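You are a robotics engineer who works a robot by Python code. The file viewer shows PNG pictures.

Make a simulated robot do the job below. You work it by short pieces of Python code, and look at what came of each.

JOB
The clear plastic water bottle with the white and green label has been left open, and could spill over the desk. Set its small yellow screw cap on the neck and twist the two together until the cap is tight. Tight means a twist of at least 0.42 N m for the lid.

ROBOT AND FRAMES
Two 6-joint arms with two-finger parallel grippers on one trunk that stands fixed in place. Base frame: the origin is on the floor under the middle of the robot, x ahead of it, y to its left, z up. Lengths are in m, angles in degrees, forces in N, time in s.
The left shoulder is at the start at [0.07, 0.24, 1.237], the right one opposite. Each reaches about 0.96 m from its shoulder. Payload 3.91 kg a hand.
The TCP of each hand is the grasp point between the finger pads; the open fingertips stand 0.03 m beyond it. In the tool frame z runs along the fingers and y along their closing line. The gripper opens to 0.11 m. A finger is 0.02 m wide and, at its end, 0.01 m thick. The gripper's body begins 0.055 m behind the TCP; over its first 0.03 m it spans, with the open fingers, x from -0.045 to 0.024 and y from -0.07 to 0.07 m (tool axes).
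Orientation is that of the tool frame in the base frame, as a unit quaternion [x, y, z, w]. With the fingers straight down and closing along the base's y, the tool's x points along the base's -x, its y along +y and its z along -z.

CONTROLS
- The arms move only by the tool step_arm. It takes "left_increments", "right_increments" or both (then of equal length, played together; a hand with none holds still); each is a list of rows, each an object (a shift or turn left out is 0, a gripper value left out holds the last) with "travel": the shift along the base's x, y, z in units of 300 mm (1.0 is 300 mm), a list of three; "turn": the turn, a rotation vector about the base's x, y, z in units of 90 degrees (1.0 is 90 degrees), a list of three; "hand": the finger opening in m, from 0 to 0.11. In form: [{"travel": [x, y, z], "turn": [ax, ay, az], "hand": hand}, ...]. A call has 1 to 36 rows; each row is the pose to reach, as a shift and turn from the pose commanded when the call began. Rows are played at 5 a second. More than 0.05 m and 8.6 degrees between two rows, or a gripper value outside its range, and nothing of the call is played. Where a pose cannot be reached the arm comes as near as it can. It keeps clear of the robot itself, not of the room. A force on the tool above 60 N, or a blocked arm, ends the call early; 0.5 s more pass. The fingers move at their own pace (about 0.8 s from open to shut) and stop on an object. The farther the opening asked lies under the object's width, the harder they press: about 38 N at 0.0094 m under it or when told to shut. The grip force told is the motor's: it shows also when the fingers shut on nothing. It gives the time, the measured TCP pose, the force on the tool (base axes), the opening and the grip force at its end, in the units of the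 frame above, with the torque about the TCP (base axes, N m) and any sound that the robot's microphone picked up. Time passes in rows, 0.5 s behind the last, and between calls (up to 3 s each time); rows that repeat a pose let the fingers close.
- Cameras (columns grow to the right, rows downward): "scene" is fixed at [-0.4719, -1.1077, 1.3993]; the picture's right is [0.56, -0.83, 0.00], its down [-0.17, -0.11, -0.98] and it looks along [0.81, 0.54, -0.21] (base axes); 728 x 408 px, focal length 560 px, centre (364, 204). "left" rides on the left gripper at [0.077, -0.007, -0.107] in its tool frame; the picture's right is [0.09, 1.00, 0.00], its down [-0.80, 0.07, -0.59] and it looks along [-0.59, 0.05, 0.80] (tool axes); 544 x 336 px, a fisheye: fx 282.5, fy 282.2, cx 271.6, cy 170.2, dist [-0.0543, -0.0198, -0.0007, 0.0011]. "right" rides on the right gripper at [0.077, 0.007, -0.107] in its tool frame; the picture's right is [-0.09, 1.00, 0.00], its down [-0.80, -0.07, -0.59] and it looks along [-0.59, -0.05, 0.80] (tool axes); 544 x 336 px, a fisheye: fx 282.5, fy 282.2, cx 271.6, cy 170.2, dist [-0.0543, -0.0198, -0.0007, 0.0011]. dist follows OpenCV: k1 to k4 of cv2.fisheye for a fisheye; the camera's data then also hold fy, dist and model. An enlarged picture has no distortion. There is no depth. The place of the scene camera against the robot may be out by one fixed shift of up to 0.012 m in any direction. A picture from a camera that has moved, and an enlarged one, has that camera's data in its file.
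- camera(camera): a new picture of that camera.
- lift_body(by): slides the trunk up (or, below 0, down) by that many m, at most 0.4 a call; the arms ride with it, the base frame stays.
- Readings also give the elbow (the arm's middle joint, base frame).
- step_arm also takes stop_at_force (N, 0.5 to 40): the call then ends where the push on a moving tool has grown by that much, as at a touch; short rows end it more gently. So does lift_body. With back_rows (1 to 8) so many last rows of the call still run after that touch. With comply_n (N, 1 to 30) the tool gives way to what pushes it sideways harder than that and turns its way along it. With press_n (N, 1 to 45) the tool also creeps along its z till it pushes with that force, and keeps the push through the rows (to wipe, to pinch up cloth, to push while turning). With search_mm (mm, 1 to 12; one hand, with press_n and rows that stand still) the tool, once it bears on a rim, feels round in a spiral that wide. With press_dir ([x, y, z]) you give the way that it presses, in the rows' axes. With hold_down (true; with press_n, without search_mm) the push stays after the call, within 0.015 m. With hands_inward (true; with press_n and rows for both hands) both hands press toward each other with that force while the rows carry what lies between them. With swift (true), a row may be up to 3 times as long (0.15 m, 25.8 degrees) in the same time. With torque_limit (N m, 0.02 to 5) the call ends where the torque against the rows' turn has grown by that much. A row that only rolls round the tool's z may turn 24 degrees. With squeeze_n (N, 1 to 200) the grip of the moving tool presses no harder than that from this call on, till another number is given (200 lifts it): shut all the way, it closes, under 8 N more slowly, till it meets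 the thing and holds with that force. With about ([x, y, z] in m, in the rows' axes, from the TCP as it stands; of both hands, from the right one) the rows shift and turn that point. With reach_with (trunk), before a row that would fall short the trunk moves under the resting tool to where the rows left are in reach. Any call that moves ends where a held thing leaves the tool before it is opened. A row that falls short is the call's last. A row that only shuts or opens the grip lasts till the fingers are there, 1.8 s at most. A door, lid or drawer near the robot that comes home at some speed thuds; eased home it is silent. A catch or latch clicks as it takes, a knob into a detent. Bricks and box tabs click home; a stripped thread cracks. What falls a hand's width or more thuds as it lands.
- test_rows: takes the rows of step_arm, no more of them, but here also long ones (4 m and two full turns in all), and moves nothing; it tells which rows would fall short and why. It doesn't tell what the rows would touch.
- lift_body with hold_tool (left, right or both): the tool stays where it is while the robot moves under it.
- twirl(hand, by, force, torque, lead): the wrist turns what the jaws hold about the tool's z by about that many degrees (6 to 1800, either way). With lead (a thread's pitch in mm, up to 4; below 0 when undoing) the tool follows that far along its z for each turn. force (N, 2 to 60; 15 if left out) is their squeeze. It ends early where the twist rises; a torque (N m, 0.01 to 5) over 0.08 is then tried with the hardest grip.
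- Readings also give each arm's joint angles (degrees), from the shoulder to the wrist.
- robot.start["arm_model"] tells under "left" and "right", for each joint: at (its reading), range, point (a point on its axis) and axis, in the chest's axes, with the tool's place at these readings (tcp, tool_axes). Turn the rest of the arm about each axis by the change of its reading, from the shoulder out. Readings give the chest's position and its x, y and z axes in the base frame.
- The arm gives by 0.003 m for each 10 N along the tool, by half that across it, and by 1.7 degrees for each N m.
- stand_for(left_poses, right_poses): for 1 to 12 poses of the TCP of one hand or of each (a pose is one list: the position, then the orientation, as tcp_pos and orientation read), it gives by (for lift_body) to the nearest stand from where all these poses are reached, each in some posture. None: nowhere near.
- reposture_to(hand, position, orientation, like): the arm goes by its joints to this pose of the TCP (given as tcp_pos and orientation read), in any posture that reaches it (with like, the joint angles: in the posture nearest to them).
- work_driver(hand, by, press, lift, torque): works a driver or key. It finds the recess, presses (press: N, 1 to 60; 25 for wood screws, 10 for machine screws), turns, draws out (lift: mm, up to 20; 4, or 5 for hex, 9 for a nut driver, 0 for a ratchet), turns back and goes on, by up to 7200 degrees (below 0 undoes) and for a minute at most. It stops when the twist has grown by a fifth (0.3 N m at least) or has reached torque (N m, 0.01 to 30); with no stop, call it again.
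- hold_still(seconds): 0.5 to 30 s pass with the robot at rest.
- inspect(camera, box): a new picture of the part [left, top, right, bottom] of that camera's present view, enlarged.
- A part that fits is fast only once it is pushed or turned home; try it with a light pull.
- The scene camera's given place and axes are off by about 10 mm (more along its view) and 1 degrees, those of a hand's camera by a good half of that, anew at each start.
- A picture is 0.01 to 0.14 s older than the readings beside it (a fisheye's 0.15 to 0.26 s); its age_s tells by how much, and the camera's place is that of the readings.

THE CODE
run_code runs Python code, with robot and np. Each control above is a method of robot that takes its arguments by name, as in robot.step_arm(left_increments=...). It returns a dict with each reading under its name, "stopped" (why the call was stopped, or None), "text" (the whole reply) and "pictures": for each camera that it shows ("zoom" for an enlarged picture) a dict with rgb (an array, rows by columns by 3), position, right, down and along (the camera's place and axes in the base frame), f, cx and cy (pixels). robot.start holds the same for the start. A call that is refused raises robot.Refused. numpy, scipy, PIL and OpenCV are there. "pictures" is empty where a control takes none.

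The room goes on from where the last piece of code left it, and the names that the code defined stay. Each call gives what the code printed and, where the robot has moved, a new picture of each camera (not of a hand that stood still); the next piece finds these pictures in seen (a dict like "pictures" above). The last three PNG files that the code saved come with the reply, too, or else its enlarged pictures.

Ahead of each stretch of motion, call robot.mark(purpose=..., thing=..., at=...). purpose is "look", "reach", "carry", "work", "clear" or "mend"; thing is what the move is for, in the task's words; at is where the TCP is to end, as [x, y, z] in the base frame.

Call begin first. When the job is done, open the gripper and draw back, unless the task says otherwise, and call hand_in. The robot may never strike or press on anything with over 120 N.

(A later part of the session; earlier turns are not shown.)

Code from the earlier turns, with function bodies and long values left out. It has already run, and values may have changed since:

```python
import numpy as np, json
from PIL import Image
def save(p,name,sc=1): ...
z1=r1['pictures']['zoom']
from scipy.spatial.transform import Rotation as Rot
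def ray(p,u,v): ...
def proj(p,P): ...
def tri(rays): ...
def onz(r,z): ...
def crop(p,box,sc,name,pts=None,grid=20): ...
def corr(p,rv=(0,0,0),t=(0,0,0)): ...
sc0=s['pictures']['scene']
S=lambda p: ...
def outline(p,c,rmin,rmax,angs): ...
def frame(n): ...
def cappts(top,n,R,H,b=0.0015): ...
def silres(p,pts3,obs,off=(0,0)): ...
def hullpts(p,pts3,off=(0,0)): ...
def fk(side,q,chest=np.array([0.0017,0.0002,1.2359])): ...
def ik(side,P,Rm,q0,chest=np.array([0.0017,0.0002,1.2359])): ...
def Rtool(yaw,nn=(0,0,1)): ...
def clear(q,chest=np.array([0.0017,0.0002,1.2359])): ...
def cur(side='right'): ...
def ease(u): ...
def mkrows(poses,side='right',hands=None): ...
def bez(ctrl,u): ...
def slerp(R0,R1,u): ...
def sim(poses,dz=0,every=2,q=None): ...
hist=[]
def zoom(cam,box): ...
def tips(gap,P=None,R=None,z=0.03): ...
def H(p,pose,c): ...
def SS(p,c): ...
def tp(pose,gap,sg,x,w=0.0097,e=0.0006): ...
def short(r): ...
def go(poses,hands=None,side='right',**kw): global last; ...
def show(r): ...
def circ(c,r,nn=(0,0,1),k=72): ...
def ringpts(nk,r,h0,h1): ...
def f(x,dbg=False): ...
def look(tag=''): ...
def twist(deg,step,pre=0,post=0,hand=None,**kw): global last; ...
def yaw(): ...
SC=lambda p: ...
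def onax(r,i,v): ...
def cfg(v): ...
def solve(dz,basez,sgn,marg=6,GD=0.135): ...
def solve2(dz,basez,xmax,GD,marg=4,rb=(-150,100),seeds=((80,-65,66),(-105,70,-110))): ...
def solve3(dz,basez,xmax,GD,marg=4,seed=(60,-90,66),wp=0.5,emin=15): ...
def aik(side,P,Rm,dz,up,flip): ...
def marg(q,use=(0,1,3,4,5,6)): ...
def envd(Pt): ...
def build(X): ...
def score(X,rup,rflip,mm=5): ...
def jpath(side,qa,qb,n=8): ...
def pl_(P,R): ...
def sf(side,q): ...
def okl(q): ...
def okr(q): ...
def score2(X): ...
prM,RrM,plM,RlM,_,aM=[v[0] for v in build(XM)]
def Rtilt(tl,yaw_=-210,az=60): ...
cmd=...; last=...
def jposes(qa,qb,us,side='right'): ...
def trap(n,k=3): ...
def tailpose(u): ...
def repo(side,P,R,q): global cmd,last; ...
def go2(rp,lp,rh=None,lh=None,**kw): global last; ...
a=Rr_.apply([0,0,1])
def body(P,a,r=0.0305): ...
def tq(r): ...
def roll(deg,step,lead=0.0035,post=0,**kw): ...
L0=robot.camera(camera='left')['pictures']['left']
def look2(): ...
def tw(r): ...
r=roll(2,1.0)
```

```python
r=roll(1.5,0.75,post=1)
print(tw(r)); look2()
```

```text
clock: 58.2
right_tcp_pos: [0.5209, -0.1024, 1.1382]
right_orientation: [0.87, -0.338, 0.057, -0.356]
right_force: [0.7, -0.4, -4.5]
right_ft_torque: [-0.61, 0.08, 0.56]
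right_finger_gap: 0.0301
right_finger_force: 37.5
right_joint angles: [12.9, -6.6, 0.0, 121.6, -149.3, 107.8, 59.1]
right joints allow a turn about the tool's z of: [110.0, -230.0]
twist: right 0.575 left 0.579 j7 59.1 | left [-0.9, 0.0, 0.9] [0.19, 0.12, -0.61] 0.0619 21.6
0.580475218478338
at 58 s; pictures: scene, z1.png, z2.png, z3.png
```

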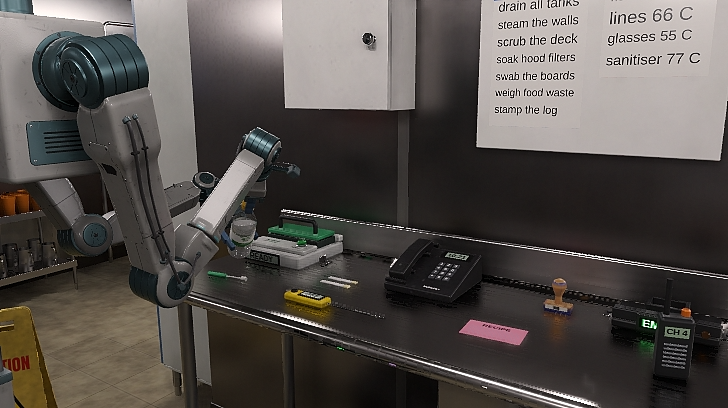

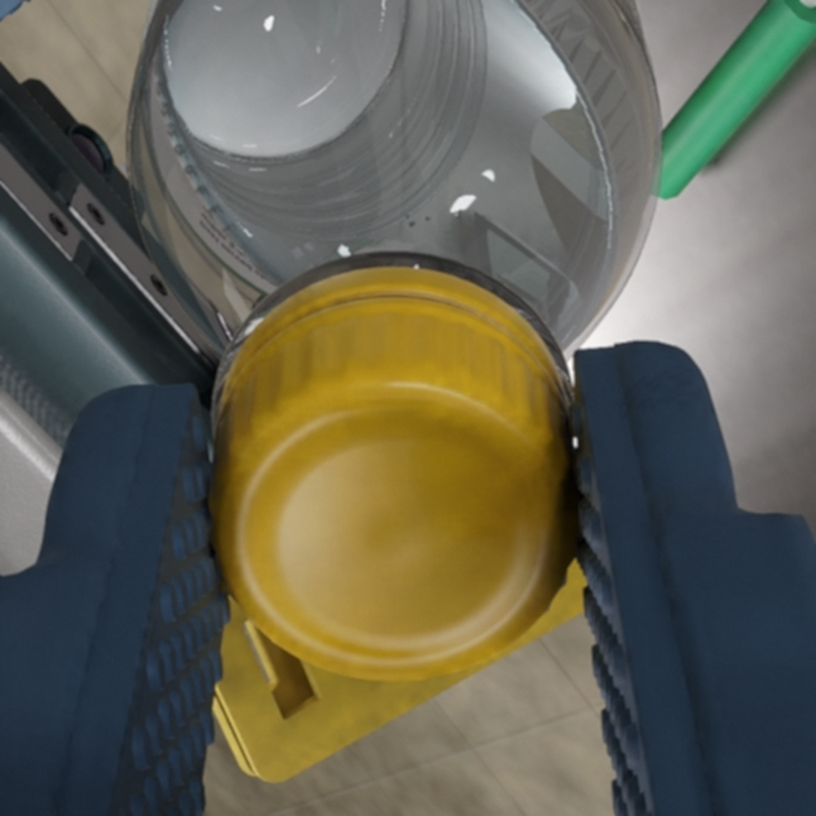

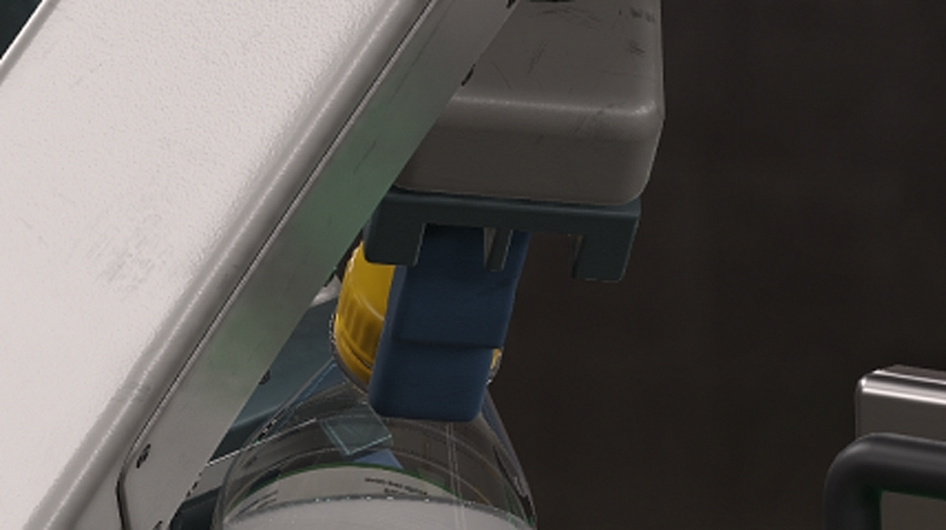

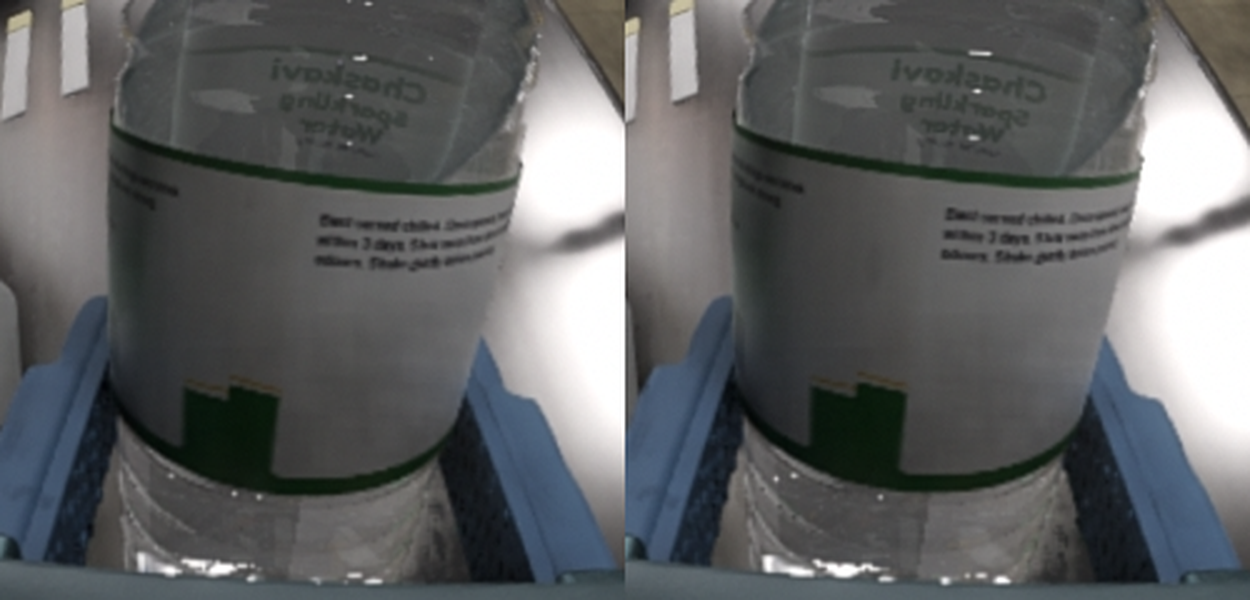

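```python
P0,R0=cmd['right']; HOME=np.array([0.4535,-0.657,1.1335]); Pab=HOME+[0,0,0.02]
from scipy.interpolate import PchipInterpolator as PC
ku=[0,0.2,0.4,0.6,0.8,0.93,1]
fz=PC(ku,[P0[2],1.166,1.184,1.192,1.186,1.171,Pab[2]]); ft=PC(ku,[42,36,28,18,8,1.5,0]); fy=PC(ku,[-223,-223,-226,-238,-260,-274,-277]); fs=PC(ku,[0,.21,.42,.63,.84,.97,1])
def back(u):
    P=P0+(Pab-P0)*fs(u); P[2]=fz(u); R=Rtilt(float(ft(u)),float(fy(u)))
    return P,Rot.from_rotvec((R0*Rtilt(42,-223).inv()).as_rotvec()*(1-u))*R
for u in np.linspace(0,1,11):
    P,R=back(u); q=aik('right',P,R.as_matrix(),0.2,False,False)[0][0]; b=circ(P+R.apply([0,0,.233]),.028,R.apply([0,0,-1])); print(P.round(3),q.round(0),round(float(envd(b).min()),3))
rp=[(P0,R0)]*4+[back(u) for u in trap(26,6)]
Pl0,Rl0=cmd['left']; Plb=Pl0-RlM[:,2]*0.14
lp=[(Pl0+(Plb-Pl0)*w,Rl0) for w in trap(9,3)]; lp+=[lp[-1]]*(len(rp)-len(lp))
t=robot.test_rows(right_increments=mkrows(rp+[(HOME,rp[-1][1])]),left_increments=mkrows(lp+[lp[-1]],'left'))['text']; print(t)
qs=np.array([aik('right',P,R.as_matrix(),0.2,False,False)[0][0] for P,R in rp])
assert t=='every row is in reach' and qs[:,5].max()<112.5 and qs[:,1].max()<83
robot.mark(purpose='clear',thing='water bottle',at=[float(v) for v in Plb])
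r=go([cmd['left']],hands=0.10,side='left'); tq(r)
if not r['stopped'] and r['right_force'][2]<-2.8 and r['left_finger_gap']>0.09 and abs(r['right_finger_gap']-0.0301)<0.0005:
    robot.mark(purpose='carry',thing='closed water bottle, back to its place',at=[float(v) for v in HOME])
    r=go2(rp,lp)
    K=look()
```

```text
[ 0.52  -0.1    1.139] [  13.   -7.    0.  121. -150.  108.   60.] 0.046
[ 0.513 -0.159  1.154] [  15.    6.    0.  123. -138.  110.   68.] 0.055
[ 0.506 -0.217  1.166] [  16.   19.    0.  123. -127.  108.   73.] 0.061
[ 0.499 -0.276  1.176] [  16.   32.    0.  122. -117.  105.   77.] 0.049
[ 0.492 -0.334  1.184] [  15.   44.    0.  120. -109.  101.   78.] 0.04
[ 0.485 -0.393  1.189] [  13.   54.    0.  117. -104.   98.   79.] 0.039
[ 0.478 -0.451  1.192] [  10.   64.    0.  112. -100.   95.   82.] 0.048
[ 0.471 -0.51   1.19 ] [  6.  72.   0. 107. -97.  92.  86.] 0.057
[ 0.464 -0.568  1.186] [  2.  77.   0. 101. -96.  90.  91.] 0.051
[ 0.457 -0.628  1.176] [  1.  79.   0.  94. -99.  90.  96.] 0.042
[ 0.454 -0.657  1.154] [   1.   76.    0.   90. -104.   91.   97.] 0.021
every row is in reach
clock: 59.2
right_tcp_pos: [0.5202, -0.1022, 1.1388]
right_orientation: [0.867, -0.344, 0.056, -0.355]
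right_force: [-1.7, -0.2, -4.2]
right_mean force: [0.36, 0.15, -4.76]
right_ft_torque: [-0.36, 0.21, 0.01]
right_finger_gap: 0.0301
right_finger_force: 36.8
right_joint angles: [12.8, -6.9, 0.0, 121.6, -149.8, 107.9, 59.6]
twist: right 0.009 left -0.014 j7 59.6 | left [-0.6, -0.3, -0.6] [-0.04, 0.01, 0.01] 0.1002 0.0
clock: 66.3
left_tcp_pos: [0.5868, 0.1151, 1.1007]
left_orientation: [-0.51, 0.742, -0.341, -0.269]
left_force: [0.1, -0.7, 0.4]
left_ft_torque: [-0.04, -0.01, -0.04]
left_finger_gap: 0.1002
left_finger_force: 0.2
left_joint angles: [25.3, 3.6, 0.0, 91.6, 59.3, -108.8, 92.4]
left_elbow: [0.2643, 0.2661, 1.077]
right_tcp_pos: [0.4534, -0.6582, 1.1536]
right_orientation: [-0.672, 0.74, -0.003, -0.001]
right_force: [0.2, -0.6, -4.0]
right_ft_torque: [0.02, -0.01, 0.01]
right_finger_gap: 0.0301
right_finger_force: 37.0
right_joint angles: [-0.9, 78.4, 0.0, 91.1, -101.9, 89.0, 96.7]
right_elbow: [0.0898, -0.6424, 1.3549]
left joints allow a turn about the tool's z of: [260.0, -80.0]
right joints allow a turn about the tool's z of: [70.0, -260.0]
trunk travel left (down, up): [-0.932, 0.008]
chest position: [0.0034, -0.0035, 1.4355]
chest axes: [[1.0, 0.0, -0.0027], [0.0, 1.0, 0.0022], [0.0027, -0.0022, 1.0]]
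at 66 s; pictures: scene, right, left, z1.png, z2.png, z3.png
```

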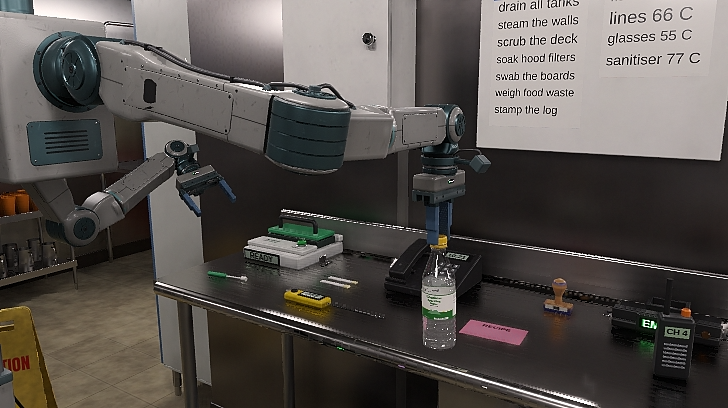

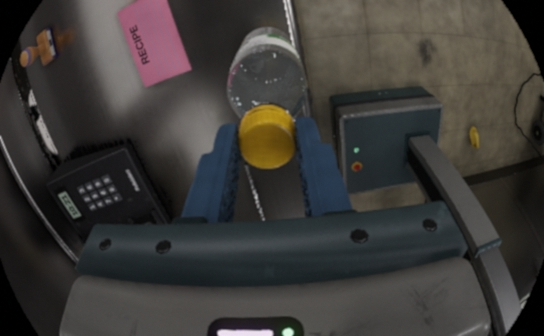

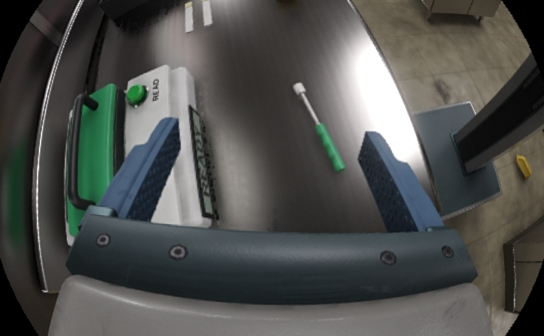

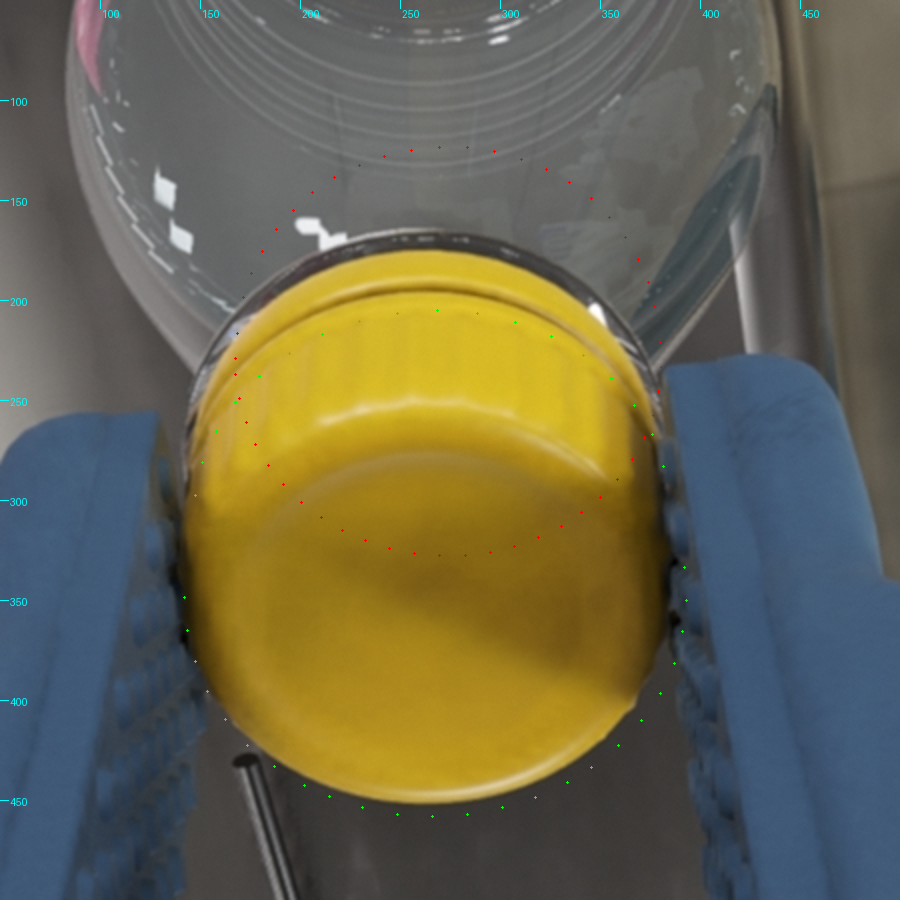

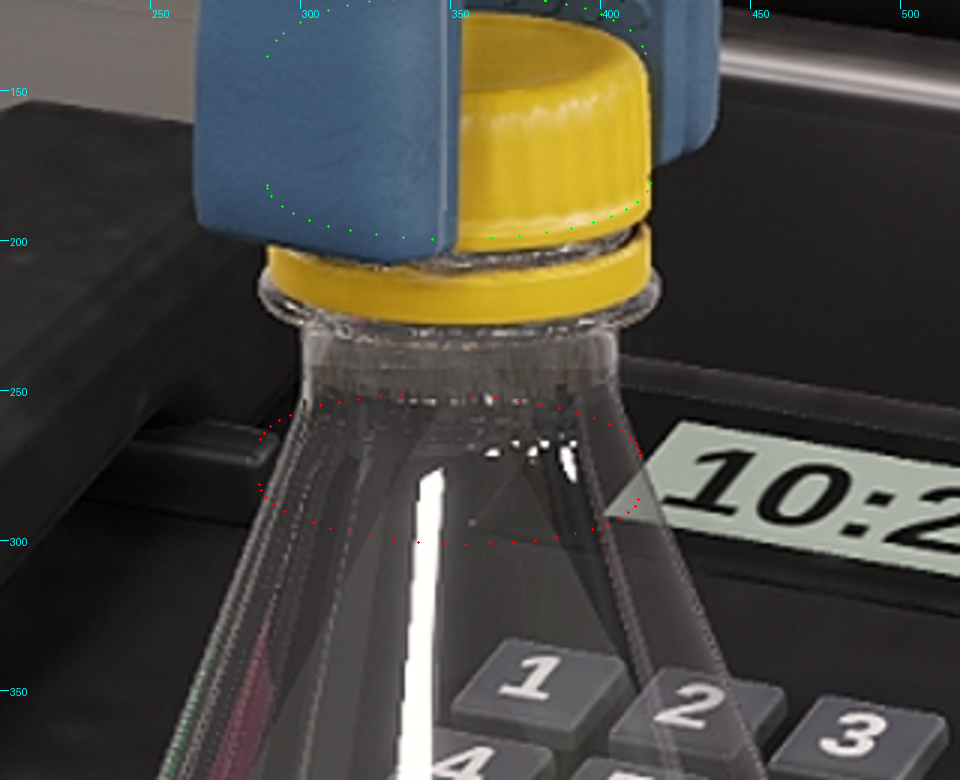

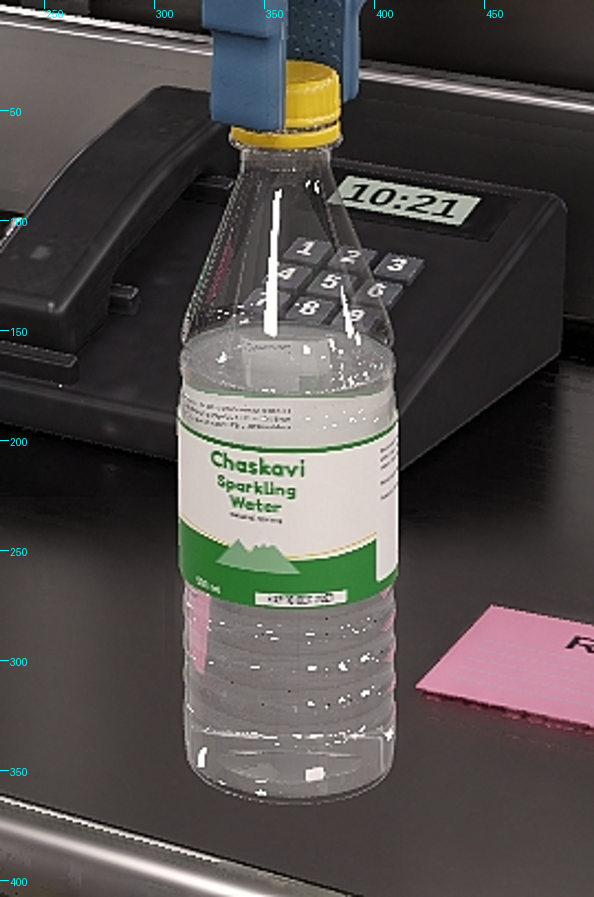

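```python
P0,R0=cmd['right']; R1=Rot.from_euler('x',1.3,degrees=True)*R0
dzs=[-0.004,-0.009,-0.013,-0.016]+list(-0.016-0.001*np.arange(1,10))
poses=[(P0+np.array([0.003,0,0])*min(1,(i+1)/3)+[0,0,dz],slerp(R0,R1,min(1,(i+1)/3))) for i,dz in enumerate(dzs)]
robot.mark(purpose='carry',thing='closed water bottle, back to its place',at=[float(v) for v in HOME+[0.003,0,0]])
r=go(poses,stop_at_force=4.5)
K=look()
```

```text
clock: 68.9
right_tcp_pos: [0.4559, -0.6582, 1.1346]
right_orientation: [-0.671, 0.741, 0.007, 0.01]
right_force: [0.5, -0.7, -2.6]
right_ft_torque: [-0.05, 0.02, 0.01]
right_finger_gap: 0.0301
right_finger_force: 37.4
right_joint angles: [1.0, 74.6, 0.0, 89.1, -104.2, 90.3, 94.9]
right joints allow a turn about the tool's z of: [70.0, -260.0]
stopped in row 10 (right hand): the force on the tool changed by as much as was asked; the commanded pose now lies on the row's line, as far along as the tool got
at 69 s; pictures: scene, right, z1.png, z2.png, z3.png
```

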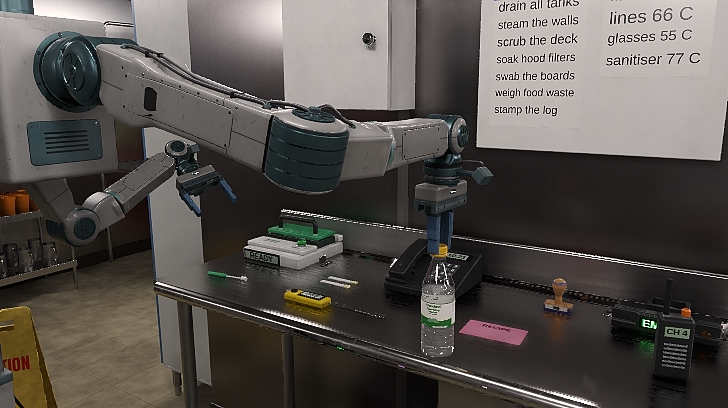

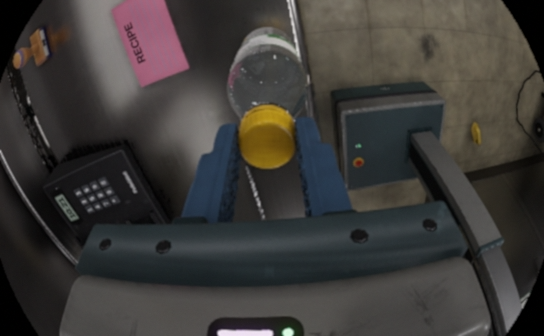

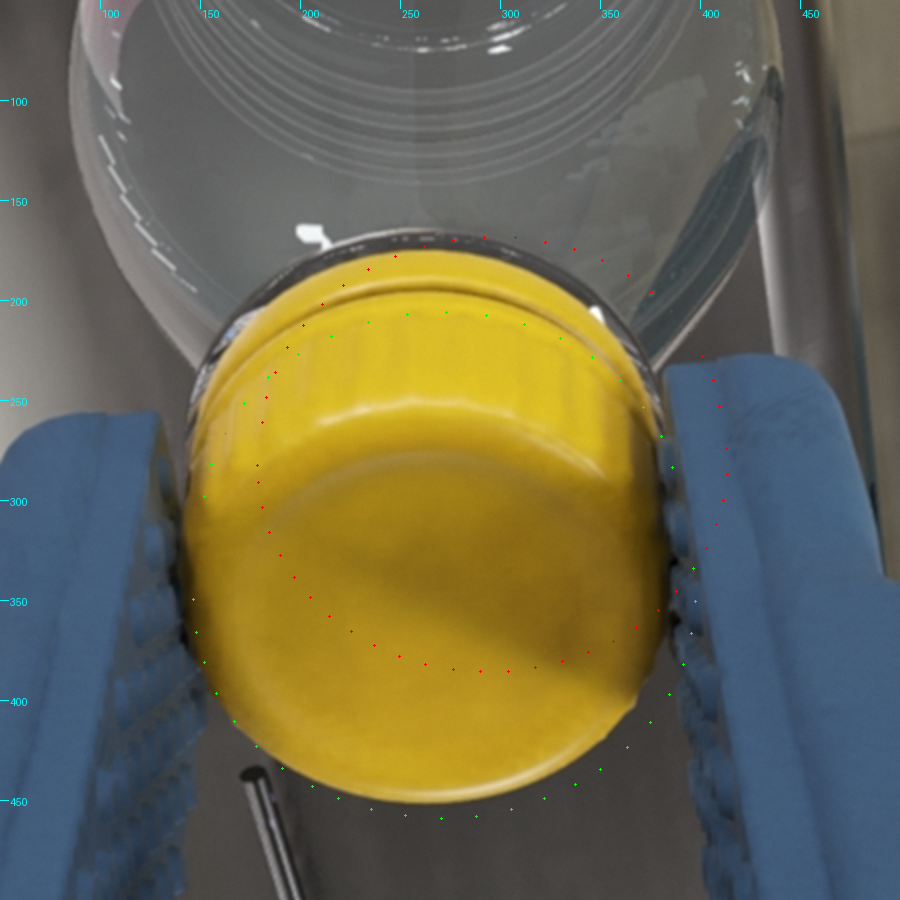

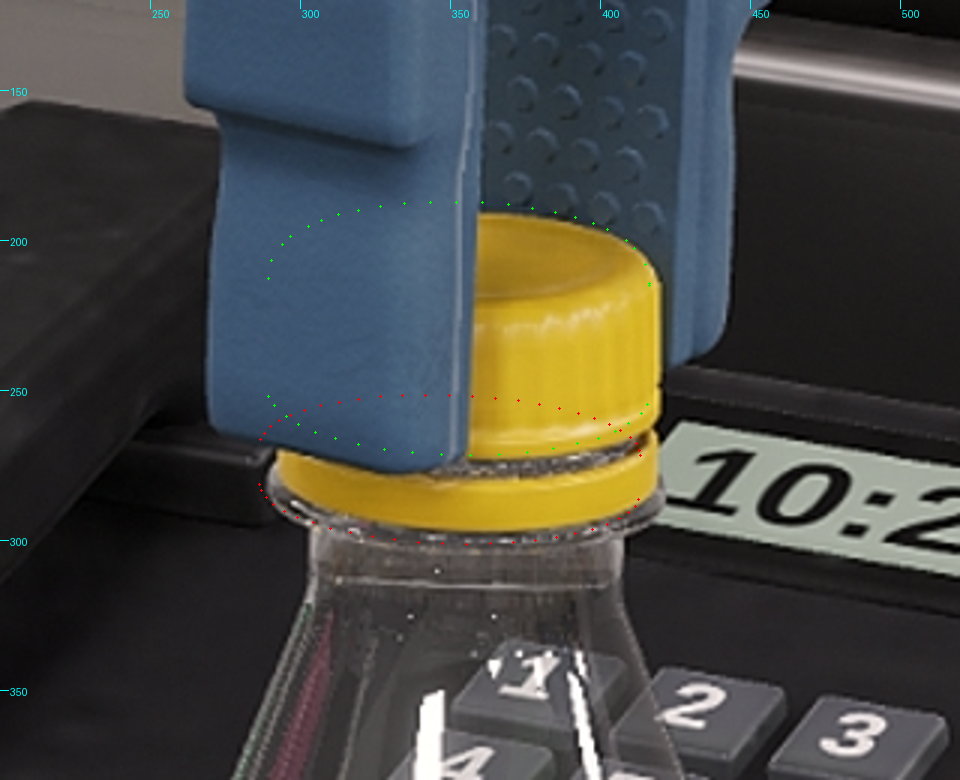

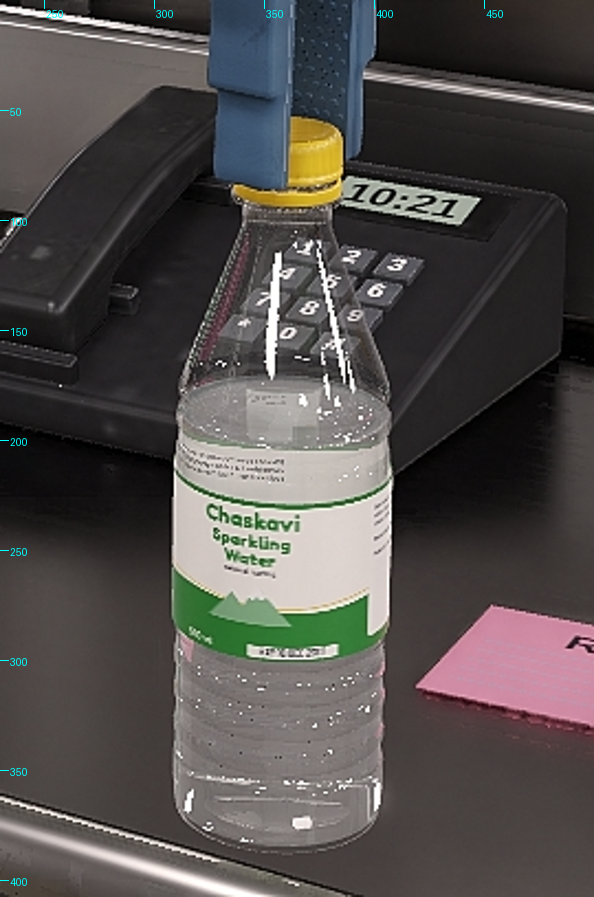

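```python
P0,R0=cmd['right']; Pe=P0+[0,0.045,0.11]
poses=[(bez([P0,P0+[0,0,0.05],Pe],w),R0) for w in trap(8,3)]
t=robot.test_rows(right_increments=mkrows(poses))['text']; print(t); assert t=='every row is in reach'
robot.mark(purpose='clear',thing='closed water bottle',at=[float(v) for v in Pe])
r=go([(P0,R0)],hands=0.07)
if not r['stopped'] and r['right_finger_gap']>0.06:
    r=go(poses,hands=0.07)
a1=zoom('scene',[408,236,468,276]); save(a1,'z1.png')
a2=zoom('scene',[340,230,520,370]); a3=robot.camera(camera='scene')['pictures']['scene']
Image.fromarray(np.concatenate([np.asarray(z1['rgb']),np.asarray(a2['rgb'])],0).astype(np.uint8)).save('z2.png')
Image.fromarray(np.concatenate([np.asarray(sc0['rgb'])[195:,140:],np.asarray(a3['rgb'])[195:,140:]],0).astype(np.uint8)).resize((1176,852),Image.LANCZOS).save('z3.png')
print([l for h in hist for l in h['text'].split('\n') if any(w in l.lower() for w in('sound','heard','crack','thud','click'))])
```

```text
every row is in reach
clock: 69.8
right_tcp_pos: [0.4558, -0.6583, 1.1346]
right_orientation: [-0.671, 0.741, 0.008, 0.01]
right_force: [0.0, -0.9, -0.1]
right_mean force: [0.15, -0.09, -0.54]
right_ft_torque: [-0.02, 0.03, 0.0]
right_finger_gap: 0.0702
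right_finger_force: 0.1
right_joint angles: [1.3, 74.3, 0.0, 88.9, -104.5, 90.7, 94.6]
right joints allow a turn about the tool's z of: [70.0, -260.0]
clock: 71.8
right_tcp_pos: [0.4578, -0.6132, 1.2456]
right_orientation: [-0.671, 0.741, 0.007, 0.01]
right_force: [0.1, -1.1, 0.9]
right_ft_torque: [0.01, 0.0, 0.01]
right_finger_gap: 0.0702
right_finger_force: 0.0
right_joint angles: [7.8, 82.3, 0.0, 98.2, -95.3, 98.2, 104.0]
right joints allow a turn about the tool's z of: [60.0, -270.0]
[]
at 72 s; pictures: scene, right, z1.png, z2.png, z3.png
```

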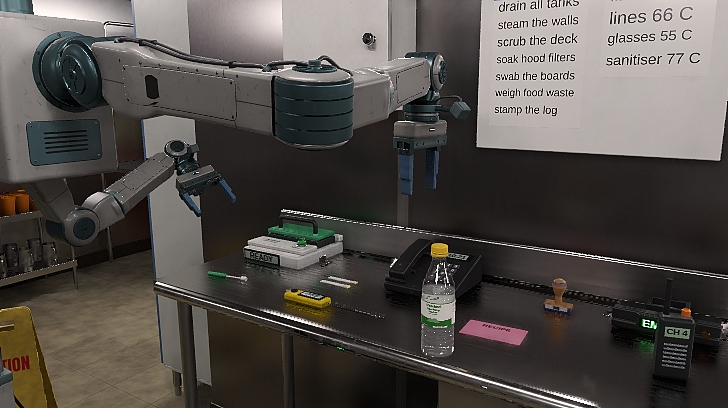

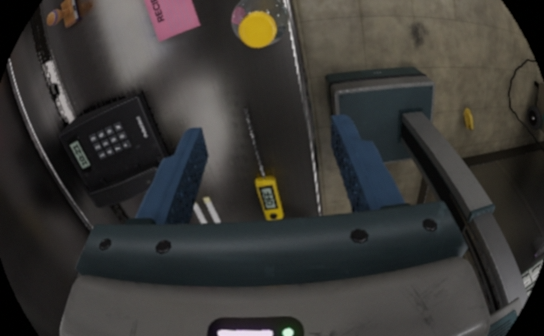

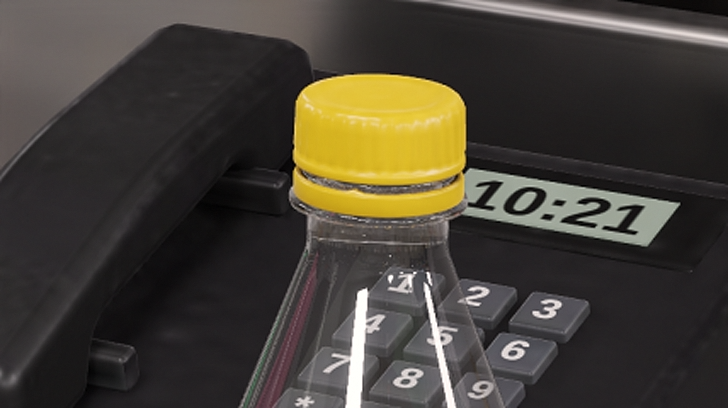

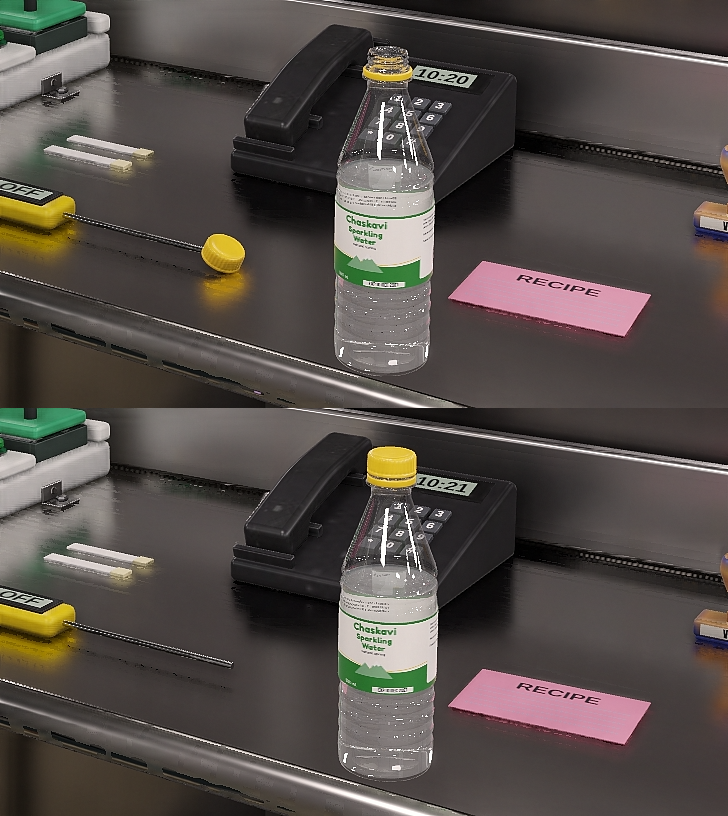

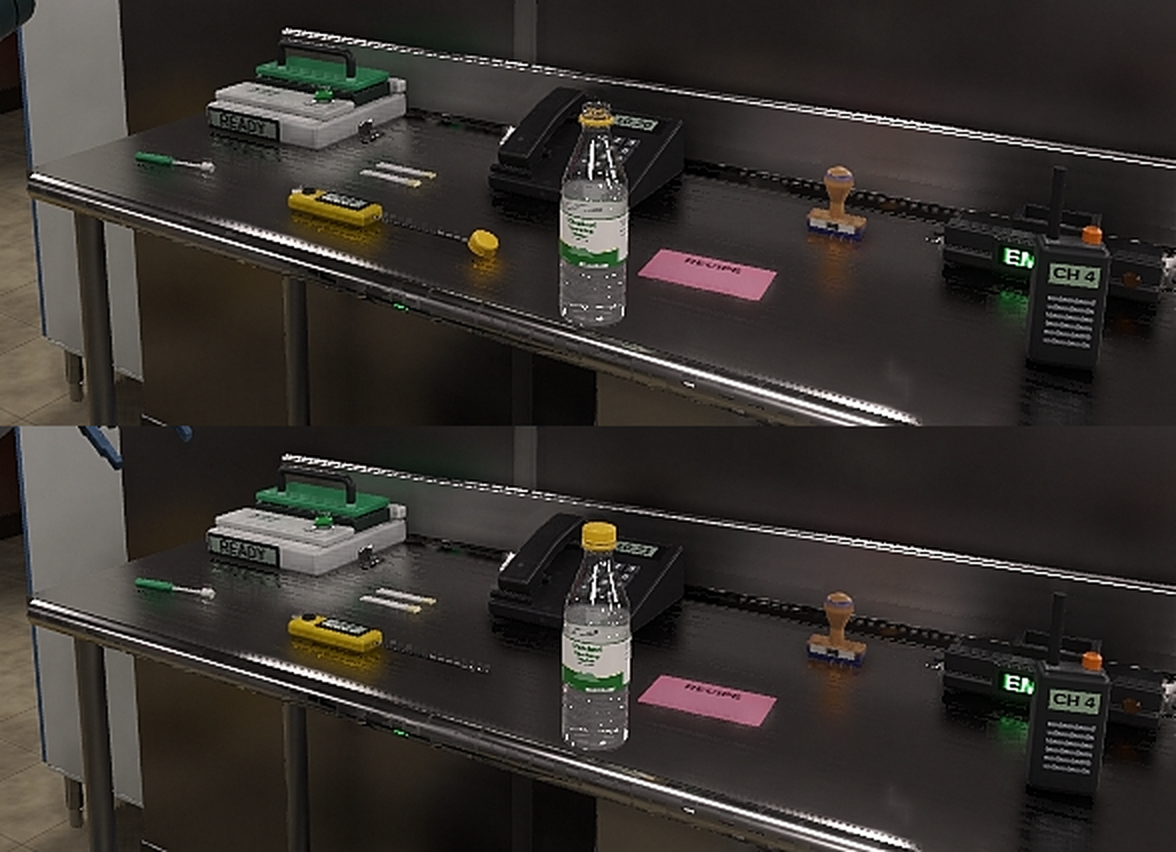

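Request:
hand_in()

```text
Handed in.
```

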